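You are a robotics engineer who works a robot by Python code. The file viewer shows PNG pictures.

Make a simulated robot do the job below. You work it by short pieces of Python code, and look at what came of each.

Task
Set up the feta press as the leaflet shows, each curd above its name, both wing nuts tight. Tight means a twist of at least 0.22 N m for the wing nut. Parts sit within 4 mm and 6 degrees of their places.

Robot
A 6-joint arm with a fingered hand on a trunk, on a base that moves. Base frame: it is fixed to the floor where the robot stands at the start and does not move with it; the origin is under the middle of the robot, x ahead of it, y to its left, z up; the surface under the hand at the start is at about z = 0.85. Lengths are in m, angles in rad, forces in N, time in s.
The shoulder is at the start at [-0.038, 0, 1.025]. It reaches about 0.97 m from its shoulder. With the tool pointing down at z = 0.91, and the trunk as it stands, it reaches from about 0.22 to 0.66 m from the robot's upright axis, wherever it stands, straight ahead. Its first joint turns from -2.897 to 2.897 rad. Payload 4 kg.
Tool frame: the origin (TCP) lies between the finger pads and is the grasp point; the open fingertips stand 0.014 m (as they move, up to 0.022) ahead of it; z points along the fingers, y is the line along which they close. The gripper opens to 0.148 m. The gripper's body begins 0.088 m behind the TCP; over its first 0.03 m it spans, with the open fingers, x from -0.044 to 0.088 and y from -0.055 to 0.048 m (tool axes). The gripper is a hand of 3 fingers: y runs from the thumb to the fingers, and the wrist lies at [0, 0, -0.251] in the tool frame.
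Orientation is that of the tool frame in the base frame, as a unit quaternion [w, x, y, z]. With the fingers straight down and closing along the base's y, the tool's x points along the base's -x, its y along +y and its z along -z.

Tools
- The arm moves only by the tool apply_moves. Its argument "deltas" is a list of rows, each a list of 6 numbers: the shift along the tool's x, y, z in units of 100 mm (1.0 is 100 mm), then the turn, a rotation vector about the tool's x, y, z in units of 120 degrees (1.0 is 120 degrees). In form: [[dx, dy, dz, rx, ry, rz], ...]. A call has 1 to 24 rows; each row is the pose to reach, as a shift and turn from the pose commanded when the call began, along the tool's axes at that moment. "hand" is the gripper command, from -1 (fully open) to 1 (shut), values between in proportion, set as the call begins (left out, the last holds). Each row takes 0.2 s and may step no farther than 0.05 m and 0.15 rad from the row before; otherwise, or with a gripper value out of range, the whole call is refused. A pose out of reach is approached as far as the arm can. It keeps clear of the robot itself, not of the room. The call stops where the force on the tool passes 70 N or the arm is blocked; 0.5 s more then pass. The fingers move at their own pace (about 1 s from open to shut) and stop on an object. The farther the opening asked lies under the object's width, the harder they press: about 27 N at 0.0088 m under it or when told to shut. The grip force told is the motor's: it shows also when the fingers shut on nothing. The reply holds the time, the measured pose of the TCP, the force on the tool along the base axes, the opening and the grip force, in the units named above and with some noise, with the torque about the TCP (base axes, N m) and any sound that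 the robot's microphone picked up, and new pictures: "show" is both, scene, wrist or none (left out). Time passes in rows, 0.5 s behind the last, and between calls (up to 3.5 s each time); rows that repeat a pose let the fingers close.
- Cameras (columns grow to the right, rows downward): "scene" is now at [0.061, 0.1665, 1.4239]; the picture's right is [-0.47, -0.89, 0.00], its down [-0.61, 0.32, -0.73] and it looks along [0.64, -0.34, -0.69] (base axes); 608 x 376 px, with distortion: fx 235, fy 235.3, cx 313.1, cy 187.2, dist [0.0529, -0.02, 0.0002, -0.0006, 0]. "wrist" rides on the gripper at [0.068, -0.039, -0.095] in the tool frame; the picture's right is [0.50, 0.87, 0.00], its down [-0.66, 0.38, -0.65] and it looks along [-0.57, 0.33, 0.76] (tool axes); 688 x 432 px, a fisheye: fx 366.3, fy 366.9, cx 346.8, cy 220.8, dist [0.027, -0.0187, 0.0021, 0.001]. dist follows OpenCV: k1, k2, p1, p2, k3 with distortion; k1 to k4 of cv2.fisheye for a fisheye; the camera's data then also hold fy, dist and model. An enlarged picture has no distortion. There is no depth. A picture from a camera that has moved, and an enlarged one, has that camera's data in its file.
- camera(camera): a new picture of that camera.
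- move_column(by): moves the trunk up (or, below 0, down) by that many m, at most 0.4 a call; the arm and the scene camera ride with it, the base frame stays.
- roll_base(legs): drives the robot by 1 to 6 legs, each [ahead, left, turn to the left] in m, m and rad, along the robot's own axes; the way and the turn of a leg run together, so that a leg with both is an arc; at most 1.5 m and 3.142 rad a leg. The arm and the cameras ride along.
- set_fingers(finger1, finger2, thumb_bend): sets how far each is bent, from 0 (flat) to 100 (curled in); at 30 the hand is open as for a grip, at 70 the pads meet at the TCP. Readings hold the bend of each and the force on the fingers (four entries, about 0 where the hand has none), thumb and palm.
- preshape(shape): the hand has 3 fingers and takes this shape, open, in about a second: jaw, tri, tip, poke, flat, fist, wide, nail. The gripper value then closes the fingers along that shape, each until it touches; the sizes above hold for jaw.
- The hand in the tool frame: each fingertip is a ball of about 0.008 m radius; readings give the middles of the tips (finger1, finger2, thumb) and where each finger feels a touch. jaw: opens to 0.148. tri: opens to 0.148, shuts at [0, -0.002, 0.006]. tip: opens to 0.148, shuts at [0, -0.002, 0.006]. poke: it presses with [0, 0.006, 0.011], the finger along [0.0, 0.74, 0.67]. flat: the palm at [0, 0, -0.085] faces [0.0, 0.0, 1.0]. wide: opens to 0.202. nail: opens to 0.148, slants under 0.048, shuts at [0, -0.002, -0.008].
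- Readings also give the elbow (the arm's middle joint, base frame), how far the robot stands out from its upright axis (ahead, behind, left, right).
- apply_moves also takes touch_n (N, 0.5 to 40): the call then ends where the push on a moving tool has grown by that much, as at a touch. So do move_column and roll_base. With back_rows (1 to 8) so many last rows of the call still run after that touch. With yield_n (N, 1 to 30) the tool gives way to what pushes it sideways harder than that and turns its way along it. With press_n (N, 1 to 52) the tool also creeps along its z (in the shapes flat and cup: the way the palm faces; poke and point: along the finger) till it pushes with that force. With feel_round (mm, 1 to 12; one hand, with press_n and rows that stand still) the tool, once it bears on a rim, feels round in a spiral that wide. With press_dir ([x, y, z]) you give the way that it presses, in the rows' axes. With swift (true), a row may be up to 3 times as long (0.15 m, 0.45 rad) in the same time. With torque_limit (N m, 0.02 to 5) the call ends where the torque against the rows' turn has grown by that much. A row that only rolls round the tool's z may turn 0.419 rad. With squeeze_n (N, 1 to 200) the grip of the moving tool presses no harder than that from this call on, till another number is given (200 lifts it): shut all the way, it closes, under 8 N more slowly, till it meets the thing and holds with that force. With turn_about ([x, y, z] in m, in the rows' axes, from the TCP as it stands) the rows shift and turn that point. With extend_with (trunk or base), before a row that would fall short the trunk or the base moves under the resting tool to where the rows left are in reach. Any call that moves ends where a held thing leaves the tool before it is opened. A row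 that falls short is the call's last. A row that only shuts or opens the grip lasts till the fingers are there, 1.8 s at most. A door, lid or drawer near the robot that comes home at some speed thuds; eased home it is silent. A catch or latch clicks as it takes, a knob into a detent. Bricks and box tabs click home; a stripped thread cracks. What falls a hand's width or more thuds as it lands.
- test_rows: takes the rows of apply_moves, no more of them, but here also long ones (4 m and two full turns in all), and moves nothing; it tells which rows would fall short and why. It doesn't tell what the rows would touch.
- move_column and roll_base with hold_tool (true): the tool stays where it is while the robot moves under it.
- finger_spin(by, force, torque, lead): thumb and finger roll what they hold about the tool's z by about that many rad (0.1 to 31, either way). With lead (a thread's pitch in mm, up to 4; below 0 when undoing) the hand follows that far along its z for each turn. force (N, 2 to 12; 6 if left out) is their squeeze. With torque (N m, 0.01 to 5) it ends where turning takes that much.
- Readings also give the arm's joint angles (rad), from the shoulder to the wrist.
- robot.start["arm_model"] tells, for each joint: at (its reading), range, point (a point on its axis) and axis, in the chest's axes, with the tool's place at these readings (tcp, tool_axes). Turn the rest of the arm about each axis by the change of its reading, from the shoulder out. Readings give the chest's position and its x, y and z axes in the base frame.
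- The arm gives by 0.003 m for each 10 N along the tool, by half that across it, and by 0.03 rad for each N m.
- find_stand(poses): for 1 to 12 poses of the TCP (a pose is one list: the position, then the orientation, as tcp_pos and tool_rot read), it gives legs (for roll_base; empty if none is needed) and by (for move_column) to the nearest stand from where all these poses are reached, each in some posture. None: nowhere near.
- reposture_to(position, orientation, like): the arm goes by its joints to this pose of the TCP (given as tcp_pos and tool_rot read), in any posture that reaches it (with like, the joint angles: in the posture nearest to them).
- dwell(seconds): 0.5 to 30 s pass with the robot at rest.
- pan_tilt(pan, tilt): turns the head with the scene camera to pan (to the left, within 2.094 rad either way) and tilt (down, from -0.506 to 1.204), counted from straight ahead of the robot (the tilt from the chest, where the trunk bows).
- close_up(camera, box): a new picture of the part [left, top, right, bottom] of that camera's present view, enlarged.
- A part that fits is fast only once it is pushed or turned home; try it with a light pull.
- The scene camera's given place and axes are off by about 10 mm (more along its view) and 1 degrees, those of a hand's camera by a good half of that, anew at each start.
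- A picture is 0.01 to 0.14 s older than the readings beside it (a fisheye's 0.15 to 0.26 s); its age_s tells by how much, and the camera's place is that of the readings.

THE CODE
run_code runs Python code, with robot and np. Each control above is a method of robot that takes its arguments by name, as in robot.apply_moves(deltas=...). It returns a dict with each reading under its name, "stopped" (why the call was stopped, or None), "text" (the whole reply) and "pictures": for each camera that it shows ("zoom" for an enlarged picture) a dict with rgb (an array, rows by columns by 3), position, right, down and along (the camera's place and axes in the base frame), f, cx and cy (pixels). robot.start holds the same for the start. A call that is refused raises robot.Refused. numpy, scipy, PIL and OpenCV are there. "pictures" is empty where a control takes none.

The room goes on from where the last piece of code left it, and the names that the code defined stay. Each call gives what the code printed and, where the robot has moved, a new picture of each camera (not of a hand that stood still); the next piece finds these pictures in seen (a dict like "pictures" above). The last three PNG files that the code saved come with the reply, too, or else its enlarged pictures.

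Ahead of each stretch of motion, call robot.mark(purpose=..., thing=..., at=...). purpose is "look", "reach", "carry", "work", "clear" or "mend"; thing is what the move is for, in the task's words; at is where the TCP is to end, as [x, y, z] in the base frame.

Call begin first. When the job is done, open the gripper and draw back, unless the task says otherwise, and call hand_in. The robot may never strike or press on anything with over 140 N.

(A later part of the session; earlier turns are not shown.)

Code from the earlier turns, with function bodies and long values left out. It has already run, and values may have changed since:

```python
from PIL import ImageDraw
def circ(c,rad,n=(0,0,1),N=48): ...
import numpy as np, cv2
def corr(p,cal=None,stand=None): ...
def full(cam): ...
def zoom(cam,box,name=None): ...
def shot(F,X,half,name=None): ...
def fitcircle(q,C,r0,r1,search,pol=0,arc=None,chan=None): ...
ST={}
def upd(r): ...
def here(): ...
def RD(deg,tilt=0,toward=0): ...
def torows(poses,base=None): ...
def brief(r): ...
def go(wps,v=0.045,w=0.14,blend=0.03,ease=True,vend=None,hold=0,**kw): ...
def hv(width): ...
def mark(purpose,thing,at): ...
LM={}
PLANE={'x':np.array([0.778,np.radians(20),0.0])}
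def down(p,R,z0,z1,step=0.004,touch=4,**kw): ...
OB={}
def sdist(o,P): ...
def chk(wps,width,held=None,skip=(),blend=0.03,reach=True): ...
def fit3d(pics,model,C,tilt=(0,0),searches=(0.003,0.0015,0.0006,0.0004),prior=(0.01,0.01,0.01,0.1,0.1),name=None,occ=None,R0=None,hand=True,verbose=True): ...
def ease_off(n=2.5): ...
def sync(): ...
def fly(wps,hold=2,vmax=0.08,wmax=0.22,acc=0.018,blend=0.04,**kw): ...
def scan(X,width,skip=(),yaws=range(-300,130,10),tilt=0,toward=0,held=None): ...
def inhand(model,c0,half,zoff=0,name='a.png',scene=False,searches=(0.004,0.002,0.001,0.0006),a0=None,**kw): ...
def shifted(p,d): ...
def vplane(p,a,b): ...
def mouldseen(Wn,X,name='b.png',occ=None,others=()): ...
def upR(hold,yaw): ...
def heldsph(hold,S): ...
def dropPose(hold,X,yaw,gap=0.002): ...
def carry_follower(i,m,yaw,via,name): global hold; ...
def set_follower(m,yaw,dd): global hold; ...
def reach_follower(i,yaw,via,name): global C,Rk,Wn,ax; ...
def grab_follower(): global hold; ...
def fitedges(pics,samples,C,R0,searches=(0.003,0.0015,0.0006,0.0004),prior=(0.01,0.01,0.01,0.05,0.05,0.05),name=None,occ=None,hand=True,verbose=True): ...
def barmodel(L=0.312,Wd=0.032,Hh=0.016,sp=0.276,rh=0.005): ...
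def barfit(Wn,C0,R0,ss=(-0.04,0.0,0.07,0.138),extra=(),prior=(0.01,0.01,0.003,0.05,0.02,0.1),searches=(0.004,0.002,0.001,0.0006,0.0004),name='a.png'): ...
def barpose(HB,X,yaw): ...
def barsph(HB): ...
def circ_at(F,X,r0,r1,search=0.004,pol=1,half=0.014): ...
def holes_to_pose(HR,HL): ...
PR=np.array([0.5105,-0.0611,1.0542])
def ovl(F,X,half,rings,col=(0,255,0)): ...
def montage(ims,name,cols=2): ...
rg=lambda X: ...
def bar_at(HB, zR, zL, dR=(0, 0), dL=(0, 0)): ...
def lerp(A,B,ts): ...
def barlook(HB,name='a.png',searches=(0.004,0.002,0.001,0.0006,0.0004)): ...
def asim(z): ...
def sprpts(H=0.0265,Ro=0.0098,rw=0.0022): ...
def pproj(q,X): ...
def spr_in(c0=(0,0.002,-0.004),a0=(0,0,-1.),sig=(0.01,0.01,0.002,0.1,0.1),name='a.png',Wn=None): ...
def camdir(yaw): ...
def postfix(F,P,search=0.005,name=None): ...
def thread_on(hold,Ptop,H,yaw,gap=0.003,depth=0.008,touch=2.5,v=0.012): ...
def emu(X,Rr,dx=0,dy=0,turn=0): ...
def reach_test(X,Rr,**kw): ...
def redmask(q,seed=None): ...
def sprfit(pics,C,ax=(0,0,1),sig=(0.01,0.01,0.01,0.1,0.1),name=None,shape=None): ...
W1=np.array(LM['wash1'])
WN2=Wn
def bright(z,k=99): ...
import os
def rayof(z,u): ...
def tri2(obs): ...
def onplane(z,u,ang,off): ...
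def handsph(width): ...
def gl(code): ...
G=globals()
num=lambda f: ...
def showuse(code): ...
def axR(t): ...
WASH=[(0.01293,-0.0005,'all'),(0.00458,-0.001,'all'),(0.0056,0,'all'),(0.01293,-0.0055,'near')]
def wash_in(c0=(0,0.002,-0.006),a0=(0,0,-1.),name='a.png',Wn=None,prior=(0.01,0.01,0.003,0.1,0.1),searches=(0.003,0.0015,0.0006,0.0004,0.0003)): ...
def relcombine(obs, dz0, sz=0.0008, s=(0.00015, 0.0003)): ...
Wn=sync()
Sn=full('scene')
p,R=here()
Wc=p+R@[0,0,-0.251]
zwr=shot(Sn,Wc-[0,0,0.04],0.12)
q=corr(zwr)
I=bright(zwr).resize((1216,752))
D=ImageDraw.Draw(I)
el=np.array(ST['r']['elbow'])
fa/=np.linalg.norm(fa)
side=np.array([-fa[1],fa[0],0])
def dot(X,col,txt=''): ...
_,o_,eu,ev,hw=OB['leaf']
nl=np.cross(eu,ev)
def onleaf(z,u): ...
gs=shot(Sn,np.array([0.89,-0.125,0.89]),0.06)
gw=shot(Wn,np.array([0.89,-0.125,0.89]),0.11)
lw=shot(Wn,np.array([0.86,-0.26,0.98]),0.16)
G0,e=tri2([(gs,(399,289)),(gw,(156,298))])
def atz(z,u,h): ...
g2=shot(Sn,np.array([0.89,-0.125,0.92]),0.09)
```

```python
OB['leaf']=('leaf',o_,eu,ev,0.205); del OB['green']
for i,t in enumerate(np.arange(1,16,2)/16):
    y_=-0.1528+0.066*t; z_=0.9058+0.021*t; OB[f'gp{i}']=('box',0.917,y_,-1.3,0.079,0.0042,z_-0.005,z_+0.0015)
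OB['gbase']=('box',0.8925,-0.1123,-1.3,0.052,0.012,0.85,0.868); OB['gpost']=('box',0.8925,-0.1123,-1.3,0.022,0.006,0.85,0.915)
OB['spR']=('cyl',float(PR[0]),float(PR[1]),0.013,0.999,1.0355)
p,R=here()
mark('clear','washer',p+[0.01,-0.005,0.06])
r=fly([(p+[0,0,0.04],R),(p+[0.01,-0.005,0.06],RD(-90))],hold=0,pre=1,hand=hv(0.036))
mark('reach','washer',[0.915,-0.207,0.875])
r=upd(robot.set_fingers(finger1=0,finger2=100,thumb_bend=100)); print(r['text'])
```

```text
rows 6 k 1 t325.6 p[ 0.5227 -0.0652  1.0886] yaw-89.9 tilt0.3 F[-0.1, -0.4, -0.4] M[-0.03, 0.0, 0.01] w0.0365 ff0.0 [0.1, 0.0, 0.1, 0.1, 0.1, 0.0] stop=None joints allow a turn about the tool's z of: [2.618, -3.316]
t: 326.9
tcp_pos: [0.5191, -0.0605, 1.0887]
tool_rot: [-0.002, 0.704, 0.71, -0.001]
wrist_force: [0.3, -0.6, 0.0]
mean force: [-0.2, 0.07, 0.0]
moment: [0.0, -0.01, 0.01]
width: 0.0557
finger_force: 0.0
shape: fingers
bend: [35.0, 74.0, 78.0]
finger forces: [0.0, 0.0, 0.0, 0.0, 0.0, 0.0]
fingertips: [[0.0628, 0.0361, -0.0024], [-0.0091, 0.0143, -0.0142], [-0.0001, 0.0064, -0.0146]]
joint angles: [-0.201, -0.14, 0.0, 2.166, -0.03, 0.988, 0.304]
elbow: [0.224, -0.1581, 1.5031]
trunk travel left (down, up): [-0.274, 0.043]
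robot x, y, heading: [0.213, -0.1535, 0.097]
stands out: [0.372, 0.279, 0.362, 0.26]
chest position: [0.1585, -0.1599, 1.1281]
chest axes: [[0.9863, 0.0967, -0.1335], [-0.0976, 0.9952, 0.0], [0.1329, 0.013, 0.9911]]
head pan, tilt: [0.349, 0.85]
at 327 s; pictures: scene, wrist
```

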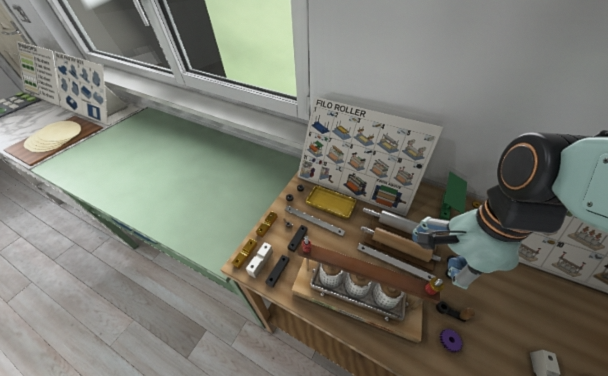

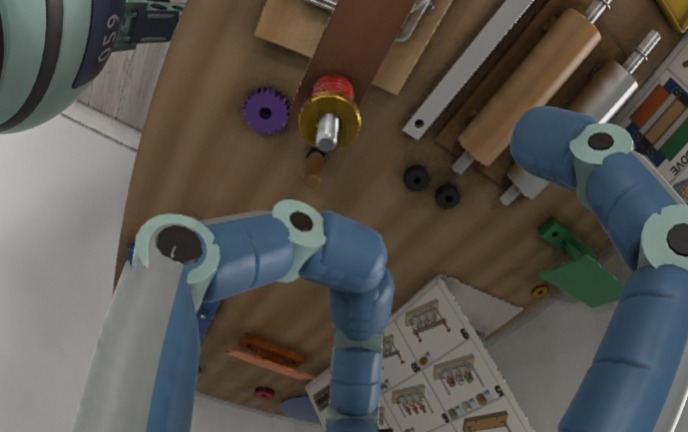

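```python
r=upd(robot.dwell(seconds=1.0)); print(r['bend'],r['fingertips'],r['finger forces'],r['width'])
Wn=sync(); Sn=full('scene'); p,R=here(); bright(shot(Sn,p+[0,0,0.03],0.09)).resize((1216,752)).save('a.png')
```

```text
[20.0, 75.0, 100.0] [[0.0813, 0.0468, -0.0041], [-0.0111, 0.0084, -0.0181], [-0.0003, 0.0233, -0.0247]] [0.0, 0.1, 0.0, 0.0, 0.0, 0.0] 0.072
at 328 s; pictures: scene, wrist, a.png
```

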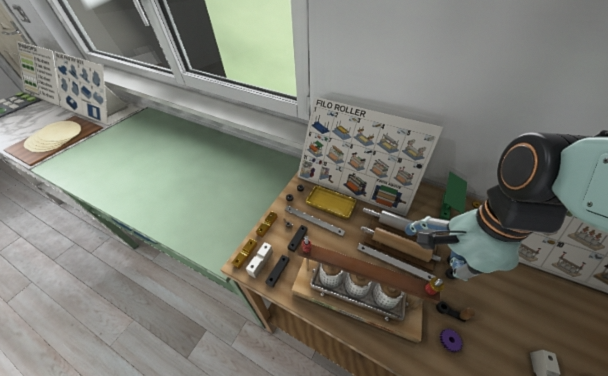

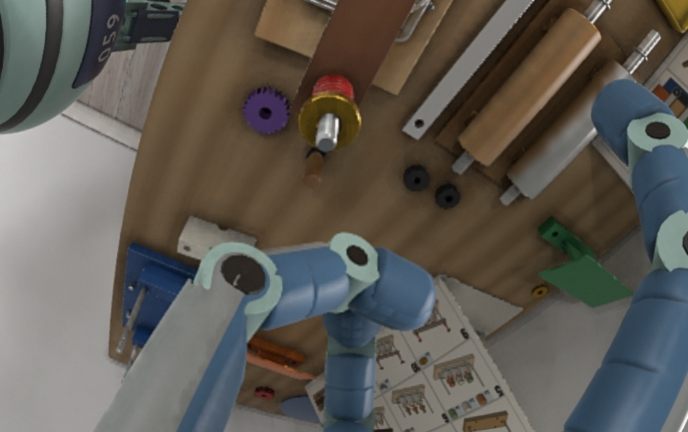

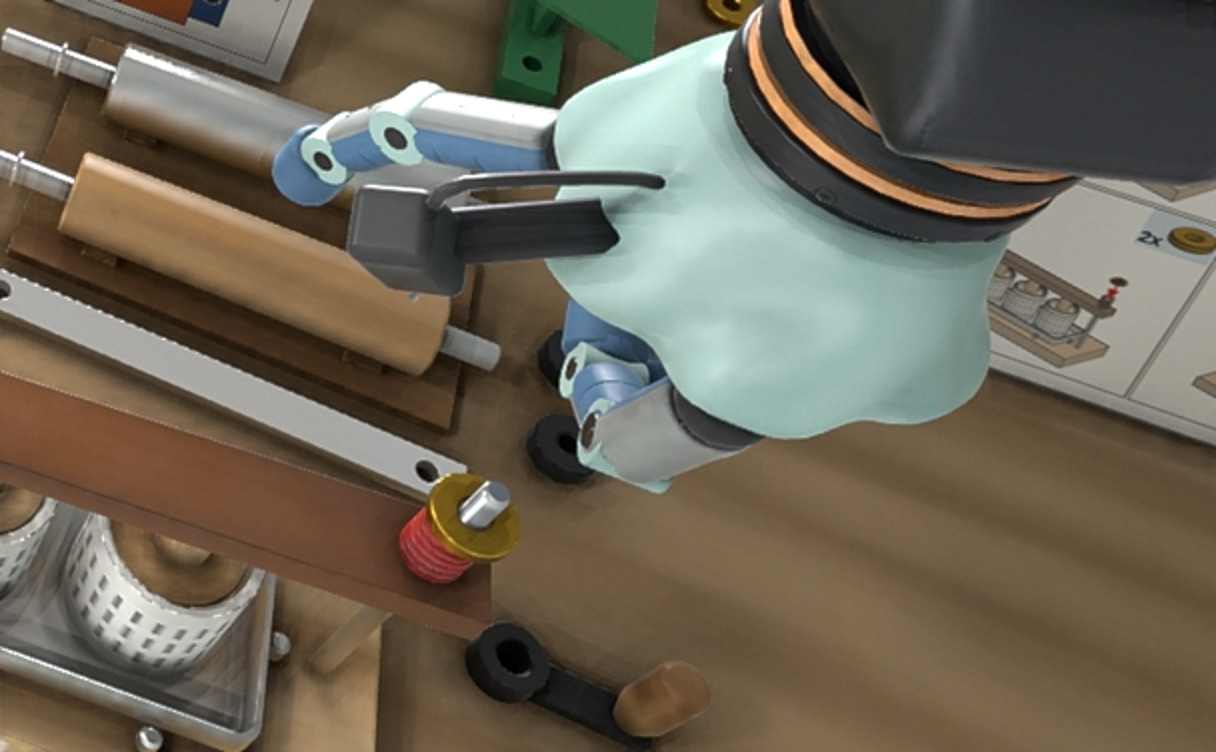

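```python
_hs2=handsph
CH={30:[(0.038,-0.092),(0.08,-0.06),(0.105,-0.035),(0.12,-0.015)],150:[(0.038,-0.092),(0.05,-0.042),(0.03,-0.02),(0.013,-0.018)],-90:[(0.038,-0.092),(0.04,-0.04),(0.0,-0.018),(-0.023,-0.025)]}
BODY=np.array([[0,0,-0.125,0.044],[0,0,-0.145,0.036],[0,0,-0.165,0.036],[0,0,-0.19,0.042],[0,0,-0.21,0.044],[0,0,-0.23,0.044],[0,0,-0.251,0.044],[0.074,-0.043,-0.105,0.021],[0.061,-0.035,-0.117,0.014],[0.048,-0.028,-0.126,0.014]])
def handsph(width):
    if ST['r'].get('shape')!='fingers': return _hs2(width)
    out=[]
    for ang,ch in CH.items():
        e=np.array([np.cos(np.radians(ang)),np.sin(np.radians(ang))])
        for (a_,b_),rad in zip(zip(ch[:-1],ch[1:]),(0.012,0.0115,0.0100)):
            for t in np.linspace(0,1,6): rr,zz=np.array(a_)*(1-t)+np.array(b_)*t; out.append([*(e*rr),zz,rad])
        out+=[[*(e*0.031),-0.1,0.019],[*(e*0.031),-0.115,0.019]]
    return np.vstack([out,BODY])
p,R=here(); Rd=RD(-150,10,180)
wps=[(np.array([0.64,-0.135,1.06]),RD(-125,4,180)),(np.array([0.77,-0.185,0.97]),Rd),(np.array([0.80,-0.188,0.935]),Rd)]
chk(wps,0.05); print(Rd.round(3))
```

```text
clear mm (of 47): {}
every row is in reach
[[ 0.853  0.492 -0.174]
 [ 0.5   -0.866  0.   ]
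 [-0.15  -0.087 -0.985]]
at 328 s; pictures: scene, wrist
```

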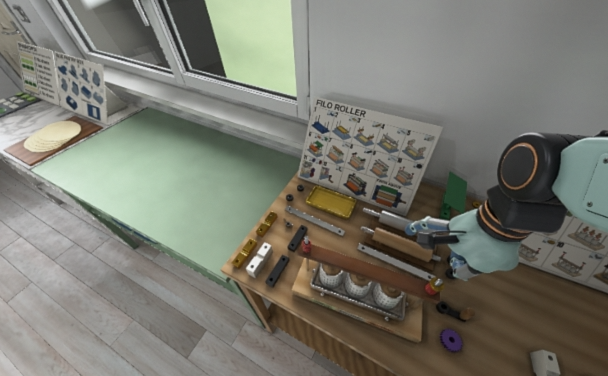

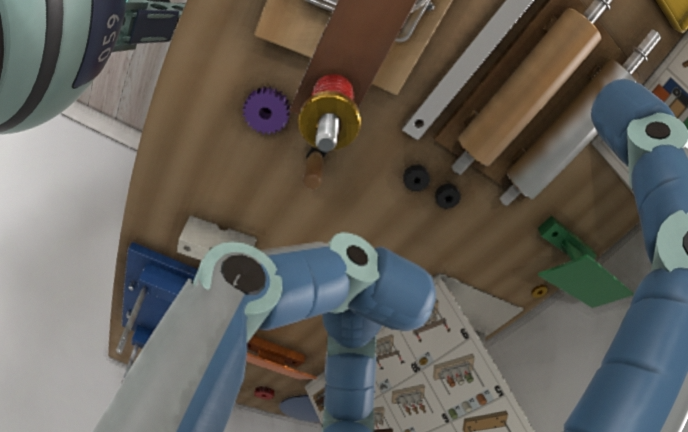

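```python
r=fly(wps,hold=2); print(r['bend'],r['fingertips'],r['finger forces'],r['joint angles'])
Wn=sync(); Sn=full('scene'); p,R=here(); bright(shot(Sn,p+[0.03,0,0.03],0.13)).resize((1216,752)).save('a.png')
```

```text
rows 13 k 1 t330.7 p[ 0.8009 -0.1915  0.9369] yaw-150.4 tilt9.8 F[-0.7, 0.2, -0.3] M[0.0, 0.02, -0.02] w0.0927 ff0.0 [0.0, 0.0, 0.1, 0.0, 0.0, 0.0] stop=None mean force: [0.29, 0.14, 0.21] joints allow a turn about the tool's z of: [1.92, -4.014]
[1.0, 80.0, 100.0] [[0.0976, 0.0571, -0.014], [-0.0038, 0.0013, -0.0205], [-0.0002, 0.0247, -0.0482]] [0.0, 0.0, 0.1, 0.0, 0.0, 0.0] [0.143, 0.829, 0.0, 1.08, 0.01, 1.272, 0.993]
at 331 s; pictures: scene, wrist, a.png
```

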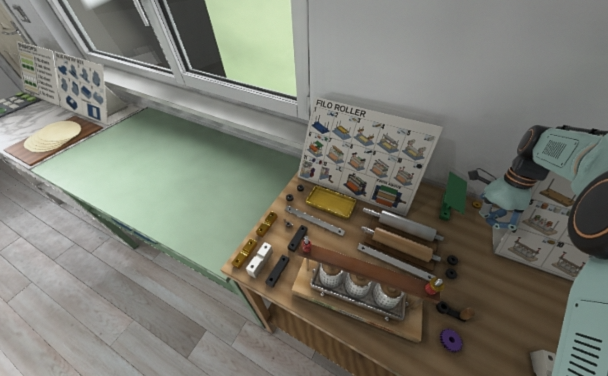

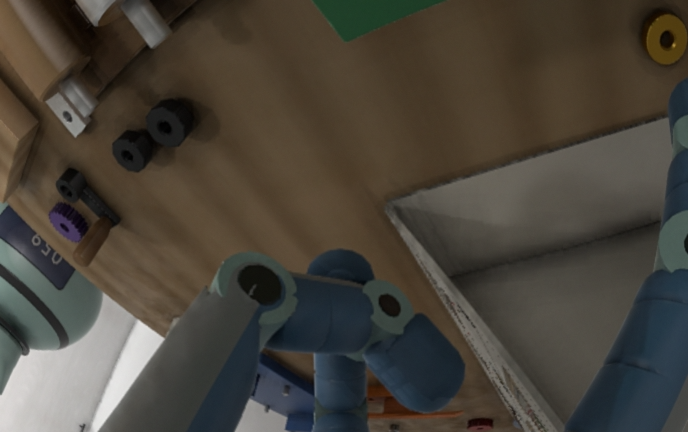

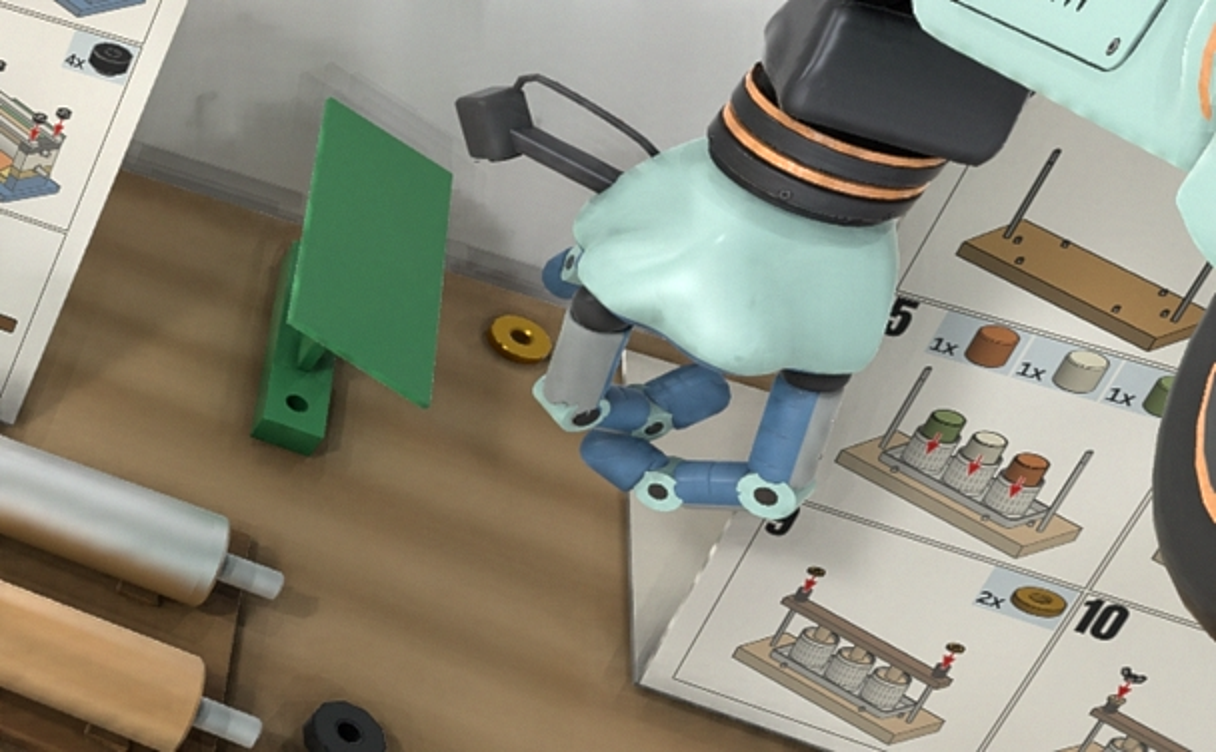

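```python
zh=shot(Sn,p+[0.03,0,0.03],0.13)
print('f2 pip',onplane(zh,(765/2,497/2),150,0.0105),'dip',onplane(zh,(657/2,492/2),150,0.0095))
print('th pip',onplane(zh,(587/2,415/2),-90,0.0105),'dip',onplane(zh,(652/2,427/2),-90,0.0095))
zt=zoom('wrist',[180,200,480,432],'z1.png'); os.remove('z1.png')
w1w=shot(Wn,W1,0.03); w1s=shot(Sn,W1,0.03)
c1w,_=fit3d([w1w],WASH,np.r_[W1[:2],0.8562],searches=(0.004,0.002,0.001,0.0005),prior=(0.01,0.01,0.0002,0.005,0.005),hand=False,name='a.png')
c1s,_=fit3d([w1s],WASH,np.r_[W1[:2],0.8562],searches=(0.003,0.0015,0.001,0.0005),prior=(0.01,0.01,0.0002,0.005,0.005),hand=False,name='b.png')
tip1=np.array(ST['r']['fingertips'][0]); print('tip world',p+R@tip1)
ztip=zoom('wrist',[608,60,688,160],'z1.png'); os.remove('z1.png'); q=corr(ztip); I=bright(ztip); D=ImageDraw.Draw(I); Xt=p+R@tip1; u=pproj(q,Xt[None])[0]; rr=0.008*q['f']/np.linalg.norm(Xt-q['position']); D.ellipse([u[0]-rr,u[1]-rr,u[0]+rr,u[1]+rr],outline=(0,255,0))
q=corr(zh); I2=bright(zh); D=ImageDraw.Draw(I2); u=pproj(q,Xt[None])[0]; rr=0.008*q['f']/np.linalg.norm(Xt-q['position']); D.ellipse([u[0]-rr,u[1]-rr,u[0]+rr,u[1]+rr],outline=(0,255,0))
montage([I,I2,bright(zt)],'c.png')
```

```text
f2 pip (0.0511, -0.0438) dip (0.0255, -0.0213)
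th pip (0.0269, -0.0461) dip (-0.0051, -0.0381)
fit [ 0.9501 -0.2068  0.8561] tilt deg [ 0.2 -0.2] n 312 med mm 0.09 {('w', 0): (96, -0.08), ('w', 1): (96, -0.04), ('w', 2): (80, -0.1), ('w', 3): (40, -0.15)}
fit [ 0.9525 -0.2075  0.8562] tilt deg [-0.  0.] n 316 med mm 0.11 {('s', 0): (96, 0.01), ('s', 1): (96, -0.11), ('s', 2): (81, -0.24), ('s', 3): (43, 0.01)}
tip world [ 0.91296183 -0.19160825  0.93069683]
at 331 s; pictures: a.png, b.png, c.png
```

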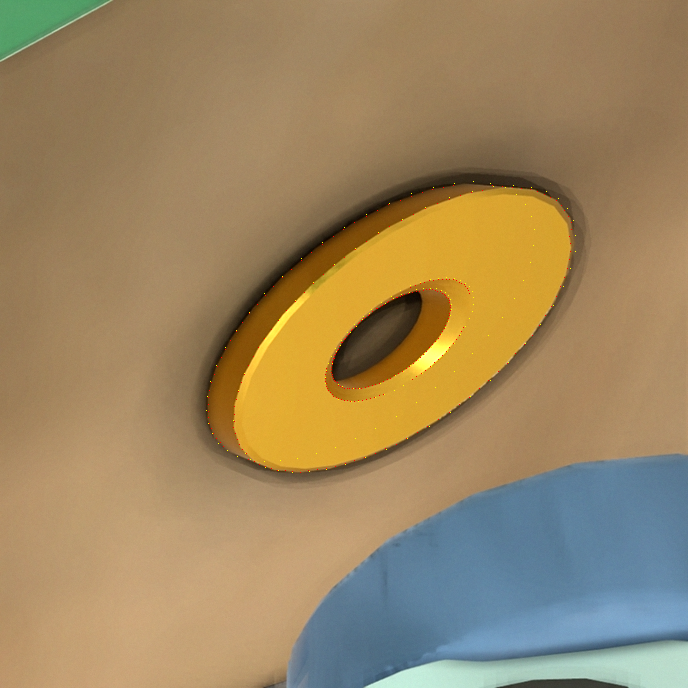

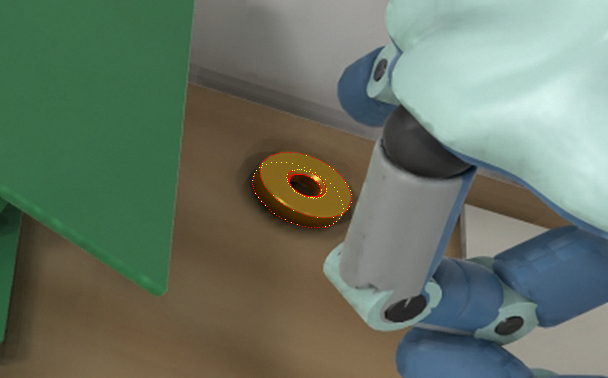

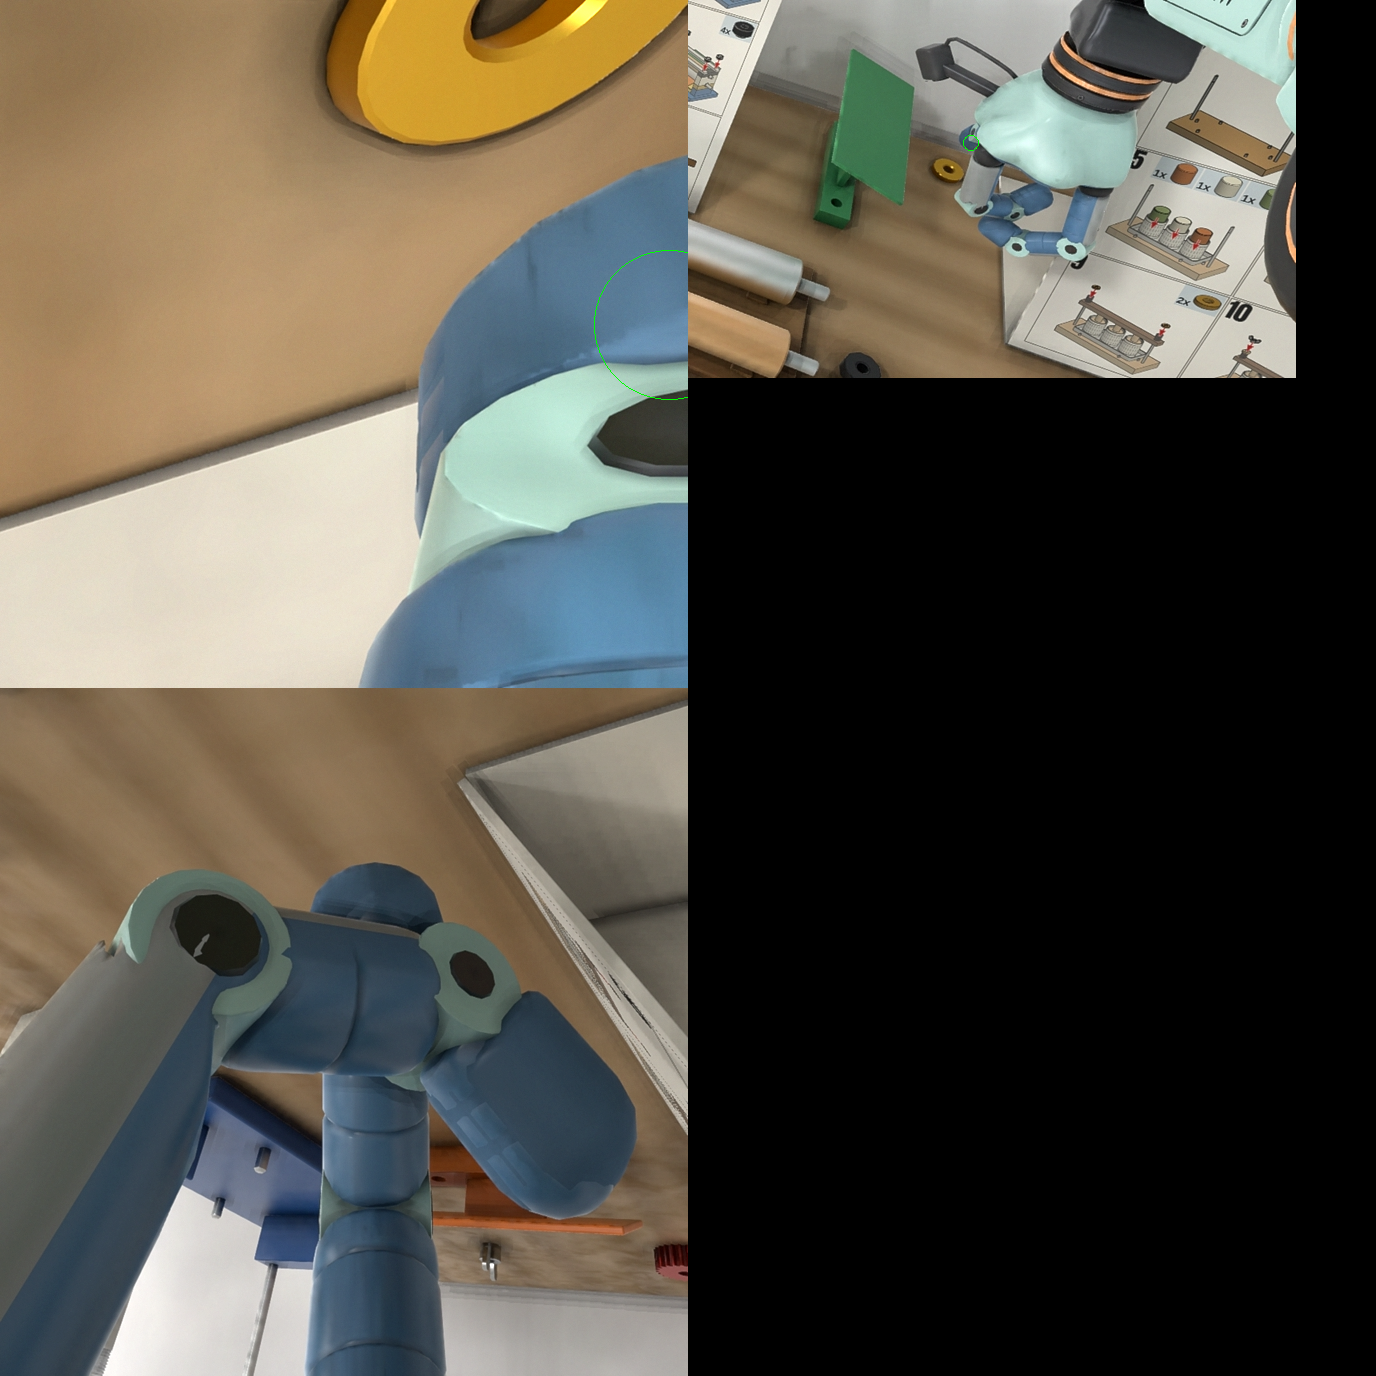

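```python
CH={30:[(0.038,-0.092),(0.074,-0.055),(0.097,-0.031),(0.113,-0.014)],150:[(0.038,-0.092),(0.051,-0.044),(0.0255,-0.0213),(0.004,-0.0205)],-90:[(0.038,-0.092),(0.027,-0.046),(-0.005,-0.038),(-0.025,-0.048)]}
def minclear(pp,RR,skip=()):
    S_=handsph(0.05); P_=pp+S_[:,:3]@RR.T; out={k:float((sdist(o,P_)-S_[:,3]).min()) for k,o in OB.items() if k not in skip}; k=min(out,key=out.get); return out[k],k
Wt=np.array([0.9505,-0.2068,0.8562]); End=np.array([0.79,-0.19,0.8562])
res_=[]
for dy in (0,-4,-8,-12,-16):
    for tl in (5,10):
        for tw in (180,195,210):
            RR=RD(-150+dy,tl,tw); cs_=[minclear(Wt+(End-Wt)*t+[0,0,0.006+dz]-RR@tip1,RR) for t,dz in ((0,0.04),(0,0.015),(0,0),(0.15,0),(0.3,0),(0.5,0),(0.75,0),(1,0))]
            m=min(cs_); res_.append((round(m[0]*1e3,1),m[1],dy,tl,tw,cs_.index(m)))
for x in sorted(res_,reverse=True)[:8]: print(x)
# where can the nail pinch stand?
sv=ST['r']; ST['r']={'shape':'nail'}
for x in (0.80,0.79,0.78,0.77,0.76):
    row=[]
    for y in (-0.20,-0.19,-0.18):
        best=max(((min((float((sdist(o,np.array([x,y,0.85])+handsph(0.034)[:,:3]@RD(yw).T)-handsph(0.034)[:,3]).min()),k) for k,o in OB.items())),yw) for yw in range(-180,-50,10)); row.append((y,round(best[0][0]*1e3),best[0][1],best[1]))
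    print(x,row)
ST['r']=sv
```

```text
(6.4, 'leaf', -4, 10, 210, 2)
(4.7, 'leaf', -4, 10, 195, 2)
(4.0, 'leaf', -4, 5, 210, 1)
(3.8, 'gp0', -8, 10, 180, 2)
(3.3, 'leaf', -4, 5, 195, 1)
(2.8, 'leaf', -4, 10, 180, 1)
(2.7, 'gp0', -8, 5, 180, 2)
(2.4, 'leaf', -4, 5, 180, 1)
0.8 [(-0.2, 12, 'rollers', -170), (-0.19, 10, 'rollers', -150), (-0.18, 7, 'gp2', -80)]
0.79 [(-0.2, 15, 'rollers', -160), (-0.19, 11, 'rollers', -80), (-0.18, 8, 'gp2', -90)]
0.78 [(-0.2, 16, 'leaf', -150), (-0.19, 16, 'rollers', -140), (-0.18, 8, 'rollers', -90)]
0.77 [(-0.2, 20, 'rollers', -150), (-0.19, 16, 'rollers', -140), (-0.18, 9, 'nutA', -110)]
0.76 [(-0.2, 17, 'nutA', -150), (-0.19, 10, 'rollers', -150), (-0.18, 6, 'rollers', -100)]
at 331 s; pictures: none, as the robot has not moved
```

```python
End=np.array([0.775,-0.2,0.8562]); res_=[]
for dy in (0,-2,-4,-6,-8):
    for tl in (9,12,15):
        for tw in (200,215,230,245):
            RR=RD(-150+dy,tl,tw); cs_=[minclear(Wt+(End-Wt)*t+[0,0,0.006+dz]-RR@tip1,RR) for t,dz in ((0,0.04),(0,0.015),(0,0),(0.1,0),(0.2,0),(0.3,0),(0.5,0),(0.75,0),(1,0))]
            S_=handsph(0.05); P_=Wt+[0,0,0.006]-RR@tip1+S_[:,:3]@RR.T; low=(P_[20:,2]-S_[20:,3]).min()-0.8505
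            m=min(cs_); res_.append((round(m[0]*1e3,1),m[1],dy,tl,tw,cs_.index(m),round(low*1e3)))
for x in sorted(res_,reverse=True)[:10]: print(x)
```

```text
(6.9, 'gp0', -4, 12, 215, 2, 27)
(6.8, 'leaf', -4, 15, 200, 2, 35)
(6.4, 'leaf', -4, 9, 215, 1, 22)
(6.4, 'gp0', -6, 15, 200, 2, 35)
(5.8, 'leaf', -4, 12, 200, 2, 30)
(5.8, 'gp0', -4, 15, 215, 2, 32)
(5.8, 'gp0', -4, 9, 230, 2, 19)
(5.2, 'gp0', -6, 9, 200, 2, 24)
(5.0, 'leaf', -4, 9, 200, 1, 25)
(5.0, 'gp0', -6, 12, 200, 2, 30)
at 331 s; pictures: none, as the robot has not moved
```

```python
Rd=RD(-154,12,215); p,R=here()
ph=Wt+[0,0,0.006+0.011]-Rd@tip1
wps=[(np.r_[p[0]+(ph[0]-p[0])*0.6,ph[1]+0.002,p[2]-0.02],Rd),(ph,Rd)]
chk(wps,0.05); print(ph)
```

```text
clear mm (of 10): {'leaf': (7.9, 9), 'gp0': (10.9, 9), 'gp1': (16.8, 9)}
every row is in reach
[ 0.83692803 -0.19883713  0.87769113]
at 331 s; pictures: scene, wrist
```

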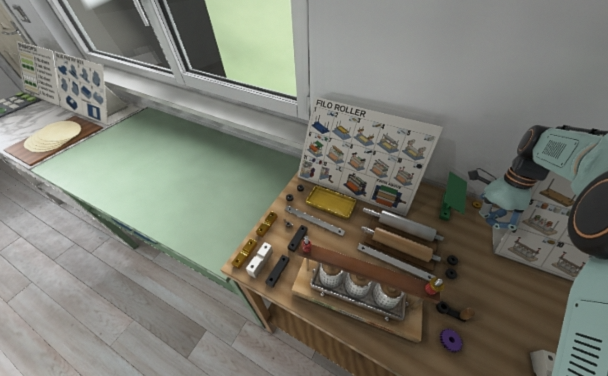

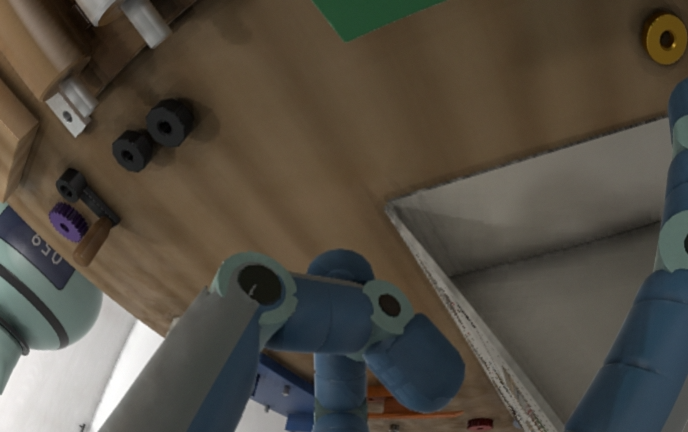

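```python
r=go(wps,v=0.018,hold=2); print(r['bend'],r['fingertips'],r['finger forces'])
Wn=sync(); Sn=full('scene'); p,R=here(); tip1=np.array(r['fingertips'][0]); Xt=p+R@tip1; print('tip',Xt)
zh=shot(Sn,p+[0.03,0,0.04],0.11); ztip=zoom('wrist',[590,20,688,140],'z1.png'); os.remove('z1.png')
def ball(z,X,rad,I=None,col=(0,255,0)):
    q=corr(z); I=bright(z) if I is None else I; D=ImageDraw.Draw(I); v=X-q['position']; v/=np.linalg.norm(v); e1=np.cross(v,[0,0,1.]); e1/=np.linalg.norm(e1); e2=np.cross(v,e1); t=np.linspace(0,2*np.pi,60)
    D.line([tuple(u) for u in pproj(q,X+rad*(np.outer(np.cos(t),e1)+np.outer(np.sin(t),e2)))],fill=col); return I
def ring(z,C_,rad,I,col=(255,0,0)): ImageDraw.Draw(I).line([tuple(u) for u in pproj(corr(z),np.array(circ(np.array(C_),rad,N=48)))],fill=col); return I
I=ring(ztip,Wt,0.0129,ball(ztip,Xt,0.008)); I.save('b.png'); ring(zh,Wt,0.0129,ball(zh,Xt,0.008)).resize((1216,752)).save('a.png')
```

```text
t332.6 p[ 0.838  -0.1988  0.8793] yaw-154.1 tilt12.2 F[-0.3, -0.1, -0.8] M[-0.02, -0.05, 0.02] w0.0927 ff0.1 [0.0, 0.0, 0.0, 0.0, 0.0, 0.1] stop=None mean force: [-0.08, -0.05, 0.2] joints allow a turn about the tool's z of: [1.745, -4.014]
[1.0, 82.0, 100.0] [[0.0976, 0.0571, -0.014], [0.0, -0.0003, -0.0215], [-0.0006, 0.0258, -0.0493]] [0.0, 0.0, 0.0, 0.0, 0.0, 0.1]
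tip [ 0.95239971 -0.207345    0.87430445]
at 333 s; pictures: scene, wrist, b.png, a.png
```

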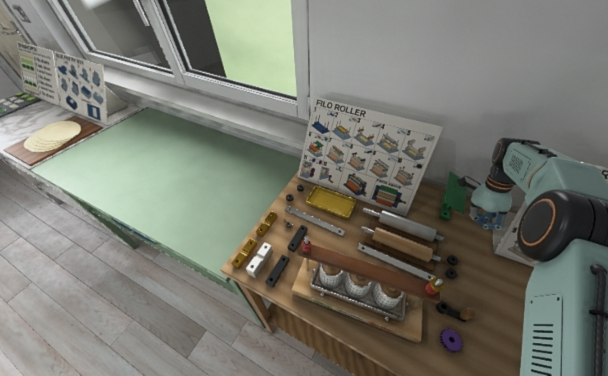

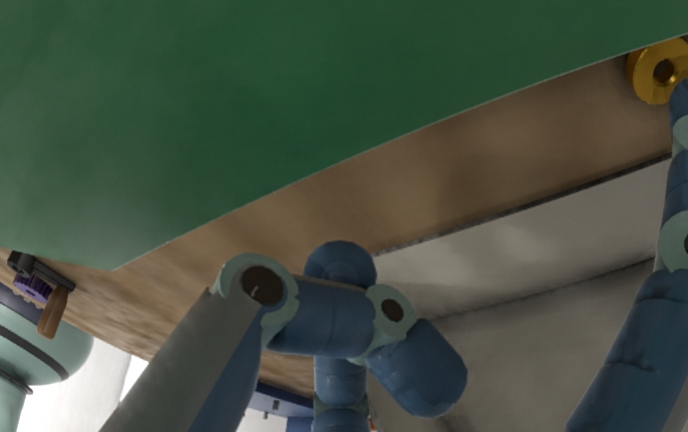

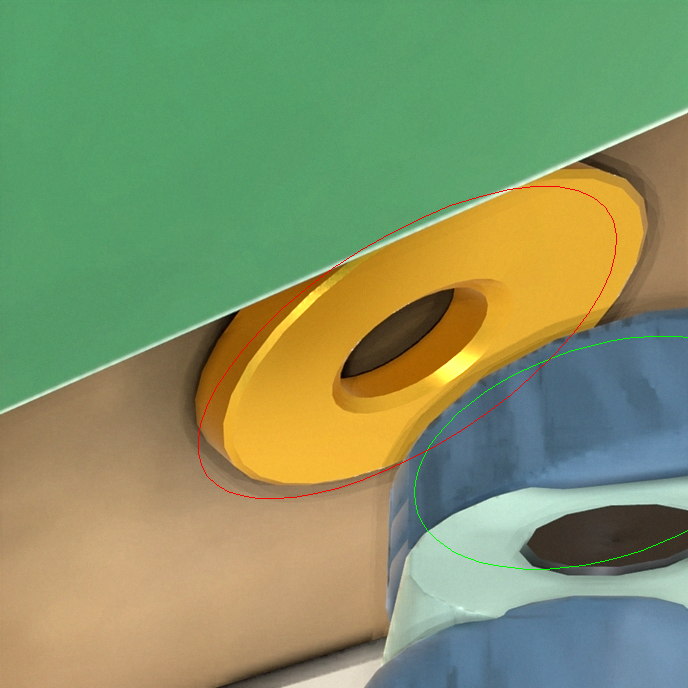

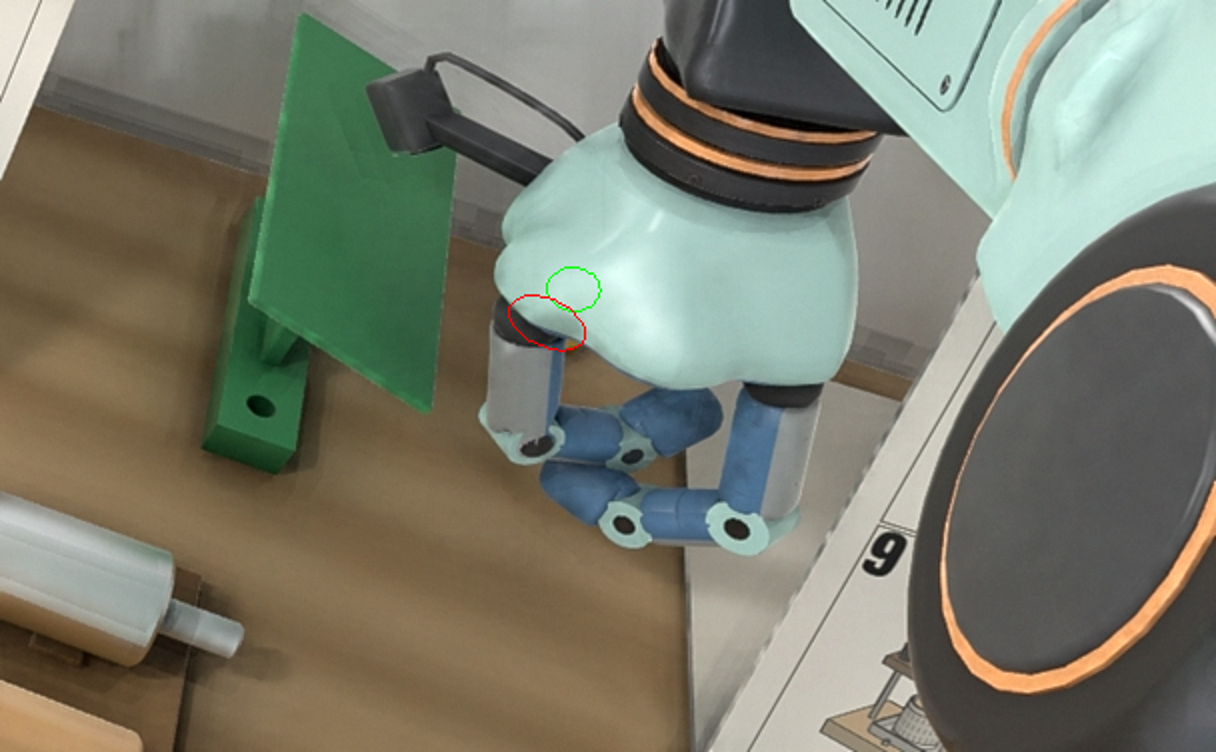

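```python
w1w=shot(Wn,Wt,0.02); f=fitcircle(corr(w1w),Wt+[0,0,-0.001],0.0044,0.0048,0.003,pol=0); print(f['X'],f['score'])
dxy=np.r_[(f['X']-Xt)[:2],0]; print(dxy)
mark('work','washer',End+[0,0,0.006]-Rd@tip1)
r=down(p+dxy,R,p[2]-0.003,p[2]-0.017,step=0.003,touch=3); print(r['fingertips'],r['finger forces'])
p,R=here(); print('tip',p+R@np.array(r['fingertips'][0]), 'touch', r.get('touch'))
ztip=zoom('wrist',[590,30,688,150],'z1.png'); os.remove('z1.png'); bright(ztip).save('b.png')
```

```text
[ 0.95242101 -0.20674316  0.8552    ] 0.8478836
[0.00002129 0.00060184 0.        ]
t334.6 p[ 0.8407 -0.1986  0.8647] yaw-154.2 tilt11.9 F[0.8, -1.1, 1.6] M[-0.05, -0.3, -0.06] w0.093 ff1.8 [3.1, 0.0, 0.0, 0.1, 0.0, 0.0] stop=stopped in row 6: the force on the tool changed by as much as was asked; the commanded pose now lies on the row's line, as far along as the tool got touch: [[0.0992, 0.0534, -0.009], -, -] joints allow a turn about the tool's z of: [1.745, -4.014] stopped in row 6: the force on the tool changed by as much as was asked; the commanded pose now lies on the row's line, as far along as the tool got
[[0.0981, 0.0551, -0.014], [0.001, -0.0009, -0.0222], [-0.0006, 0.0258, -0.0493]] [3.1, 0.0, 0.0, 0.1, 0.0, 0.0]
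tip [ 0.95382637 -0.20540845  0.86064003] touch [[0.0992, 0.0534, -0.009], None, None]
at 335 s; pictures: scene, wrist, b.png
```

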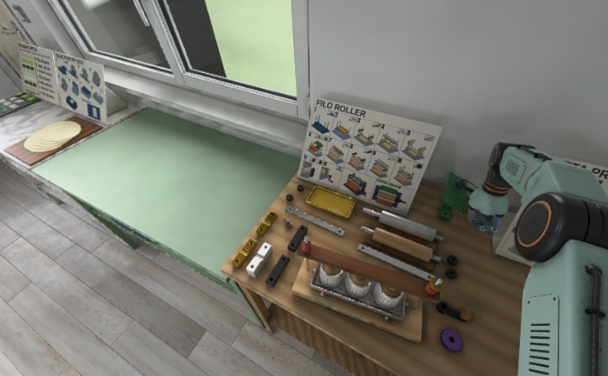

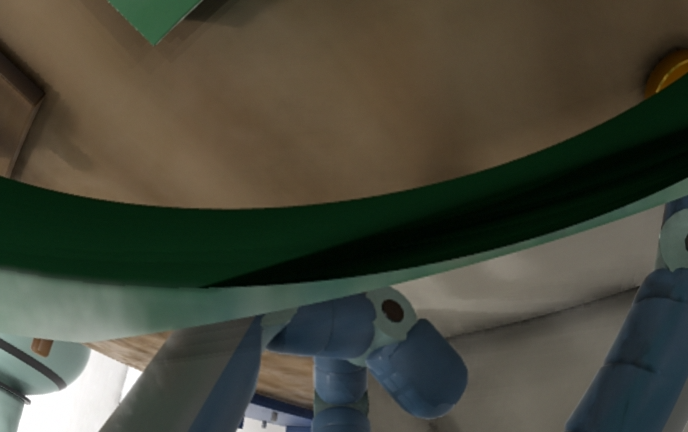

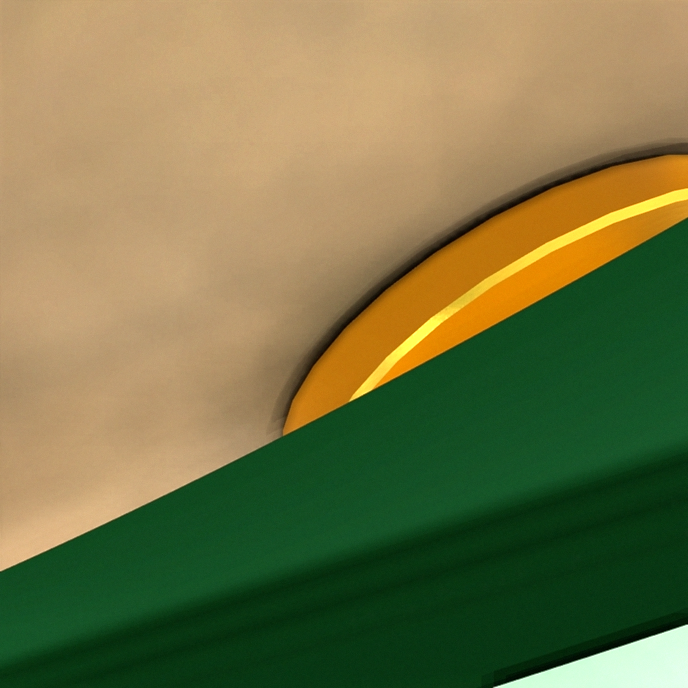

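```python
print('camera at',corr(full('wrist'))['position'].round(4))
p,R=here(); dv=np.array([0.775,-0.2,0])-np.array([0.9524,-0.2068,0])
ts=np.cumsum([0.3,0.6]+[1]*11+[0.7,0.4]); ts/=ts[-1]
poses=[(p+dv*t,R) for t in ts]
print([(round(m[0]*1e3),m[1]) for m in (minclear(*x) for x in [(p,R)]+poses)])
```

```text
camera at [ 0.8959 -0.1275  0.933 ]
[(5, 'gp0'), (6, 'gp0'), (8, 'gp6'), (8, 'gp6'), (8, 'gp6'), (8, 'gp6'), (8, 'gp6'), (11, 'gp6'), (18, 'rollers'), (15, 'rollers'), (15, 'rollers'), (15, 'rollers'), (15, 'rollers'), (15, 'rollers'), (15, 'rollers'), (15, 'rollers')]
at 335 s; pictures: none, as the robot has not moved
```

```python
r=upd(robot.apply_moves(deltas=torows(poses),press_n=3.5,press_dir=[float(x) for x in R.T@np.array([0,0,-1.])])); brief(r); print(r['fingertips'],r['finger forces'])
Wn=sync(); Sn=full('scene'); p,R=here(); Xt=p+R@np.array(r['fingertips'][0]); print('tip',Xt)
zh=shot(Sn,np.array([0.85,-0.18,0.87]),0.14); bright(zh).resize((1216,752)).save('a.png')
```

```text
t338.1 p[ 0.6629 -0.1931  0.8585] yaw-154.0 tilt11.3 F[1.4, 1.1, 6.2] M[-0.04, -0.63, 0.18] w0.0913 ff2.2 [5.5, 0.0, 0.0, 0.0, 0.1, 0.0] stop=None touch: [[0.0962, 0.0575, -0.0065], -, -] joints allow a turn about the tool's z of: [1.745, -4.189]
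[[0.0945, 0.0576, -0.0131], [0.0046, -0.0038, -0.0224], [-0.0006, 0.0258, -0.0493]] [5.5, 0.0, 0.0, 0.0, 0.1, 0.0]
tip [ 0.77256487 -0.20171239  0.85679269]
at 338 s; pictures: scene, wrist, a.png
```

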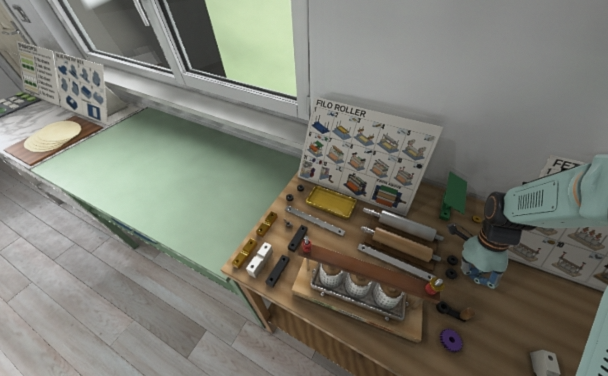

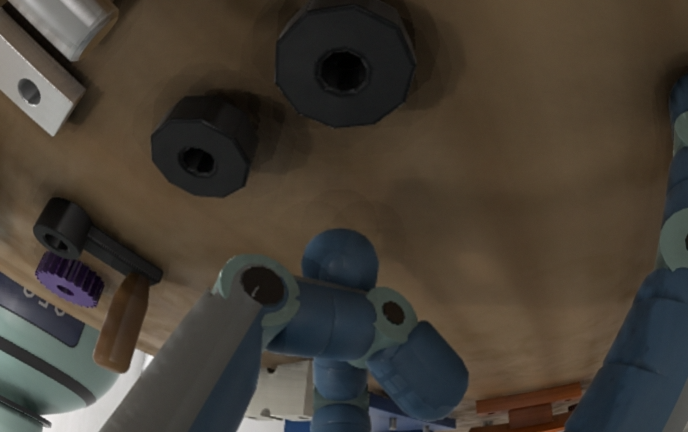

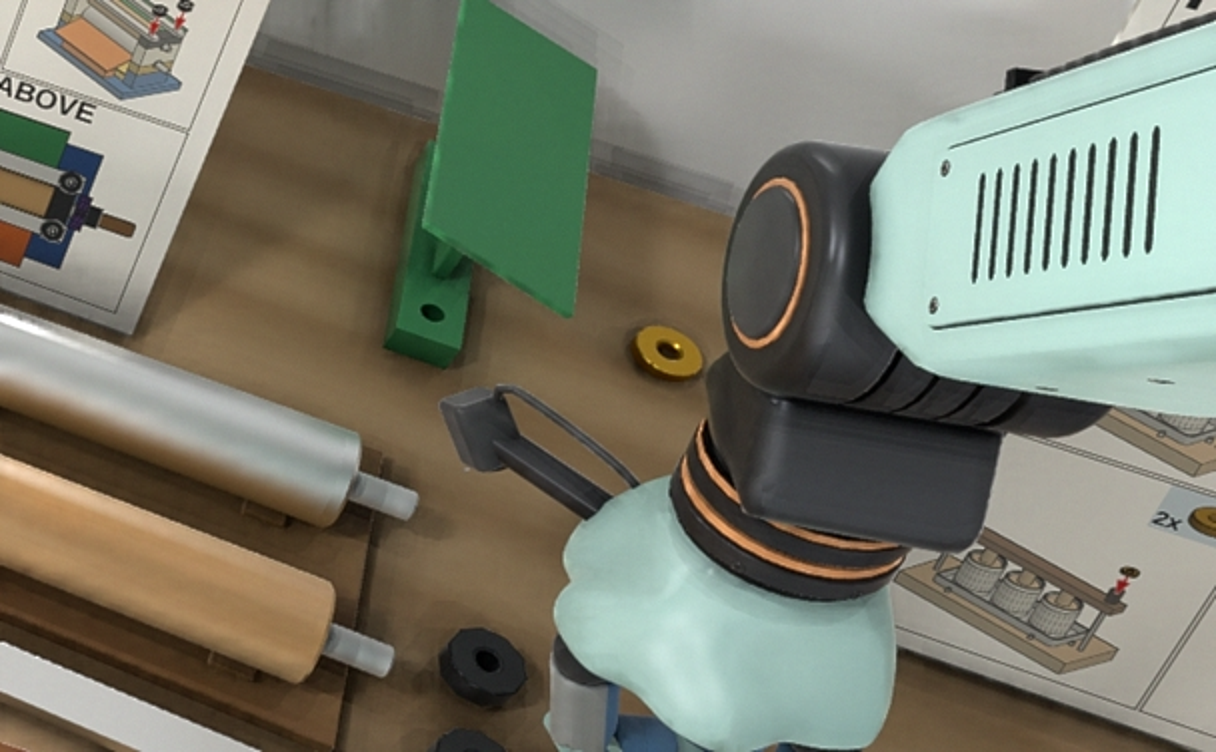

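```python
X0=atz(zh,(668/2,350/2),0.8562); print(X0)
w1s=shot(Sn,X0,0.03); c1s,_=fit3d([w1s],WASH,X0,searches=(0.003,0.0015,0.001,0.0005),prior=(0.01,0.01,0.0002,0.005,0.005),hand=False,name='b.png')
for k in ('green','nutA','nutB'):
    q,f=circ_at(Sn,LM[k],0.004,0.0052,search=0.003); print(k,((f['X']-LM[k])*1e3).round(1),round(f['score'],2))
```

```text
[ 0.88806048 -0.20776497  0.8562    ]
fit [ 0.8875 -0.2082  0.8562] tilt deg [ 0. -0.] n 328 med mm 0.1 {('s', 0): (96, 0.01), ('s', 1): (96, -0.09), ('s', 2): (94, -0.11), ('s', 3): (42, 0.02)}
green [0.4 0.2 0. ] 0.97
nutA [0.1 0.2 0. ] 0.89
nutB [-0.1  0.1  0. ] 0.92
at 338 s; pictures: b.png
```

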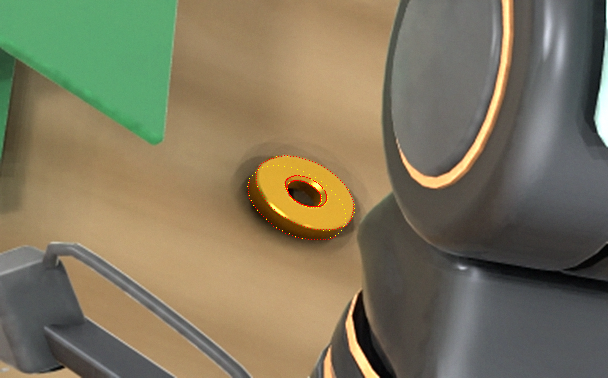

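```python
Wt=c1s-[0.0005,0,0]; p,R=here(); tip1=np.array([0.097,0.0565,-0.0138])
ph=Wt+[0,0,0.006+0.015]-R@tip1
mark('mend','washer',ph-[0,0,0.012])
wps=[(p+[0.01,-0.001,0.022],R),(ph+[-0.02,0,0.006],R),(ph,R)]
chk(wps,0.05)
r=go(wps,v=0.035,hold=2,blend=0.012); print(r['bend'],r['fingertips'],r['finger forces'])
Wn=sync(); p,R=here(); tip1=np.array(r['fingertips'][0]); Xt=p+R@tip1; print('tip',Xt)
w1w=shot(Wn,Wt,0.02); f=fitcircle(corr(w1w),Wt+[0,0,-0.001],0.0044,0.0048,0.004,pol=0); print(f['X'],f['score'])
ztip=zoom('wrist',[590,20,688,140],'z1.png'); os.remove('z1.png'); ring(ztip,f['X']+[0,0,0.0005],0.0129,ball(ztip,Xt,0.008)).save('b.png')
```

```text
clear mm (of 16): {'rollers': (17.2, 0)}
every row is in reach
t339.8 p[ 0.775  -0.2015  0.8763] yaw-154.2 tilt12.1 F[-0.3, -0.2, -0.2] M[0.02, 0.01, -0.02] w0.0934 ff0.1 [0.0, 0.0, 0.1, 0.0, 0.0, 0.1] stop=None mean force: [0.32, 0.04, 0.01] joints allow a turn about the tool's z of: [1.745, -4.189]
[0.0, 85.0, 100.0] [[0.0977, 0.0554, -0.0135], [0.0055, -0.0043, -0.0233], [-0.0006, 0.0258, -0.0493]] [0.0, 0.0, 0.1, 0.0, 0.0, 0.1]
tip [ 0.88626194 -0.2080769   0.87120251]
[ 0.88744401 -0.20876094  0.8551942 ] 0.8493283
at 340 s; pictures: scene, wrist, b.png
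```

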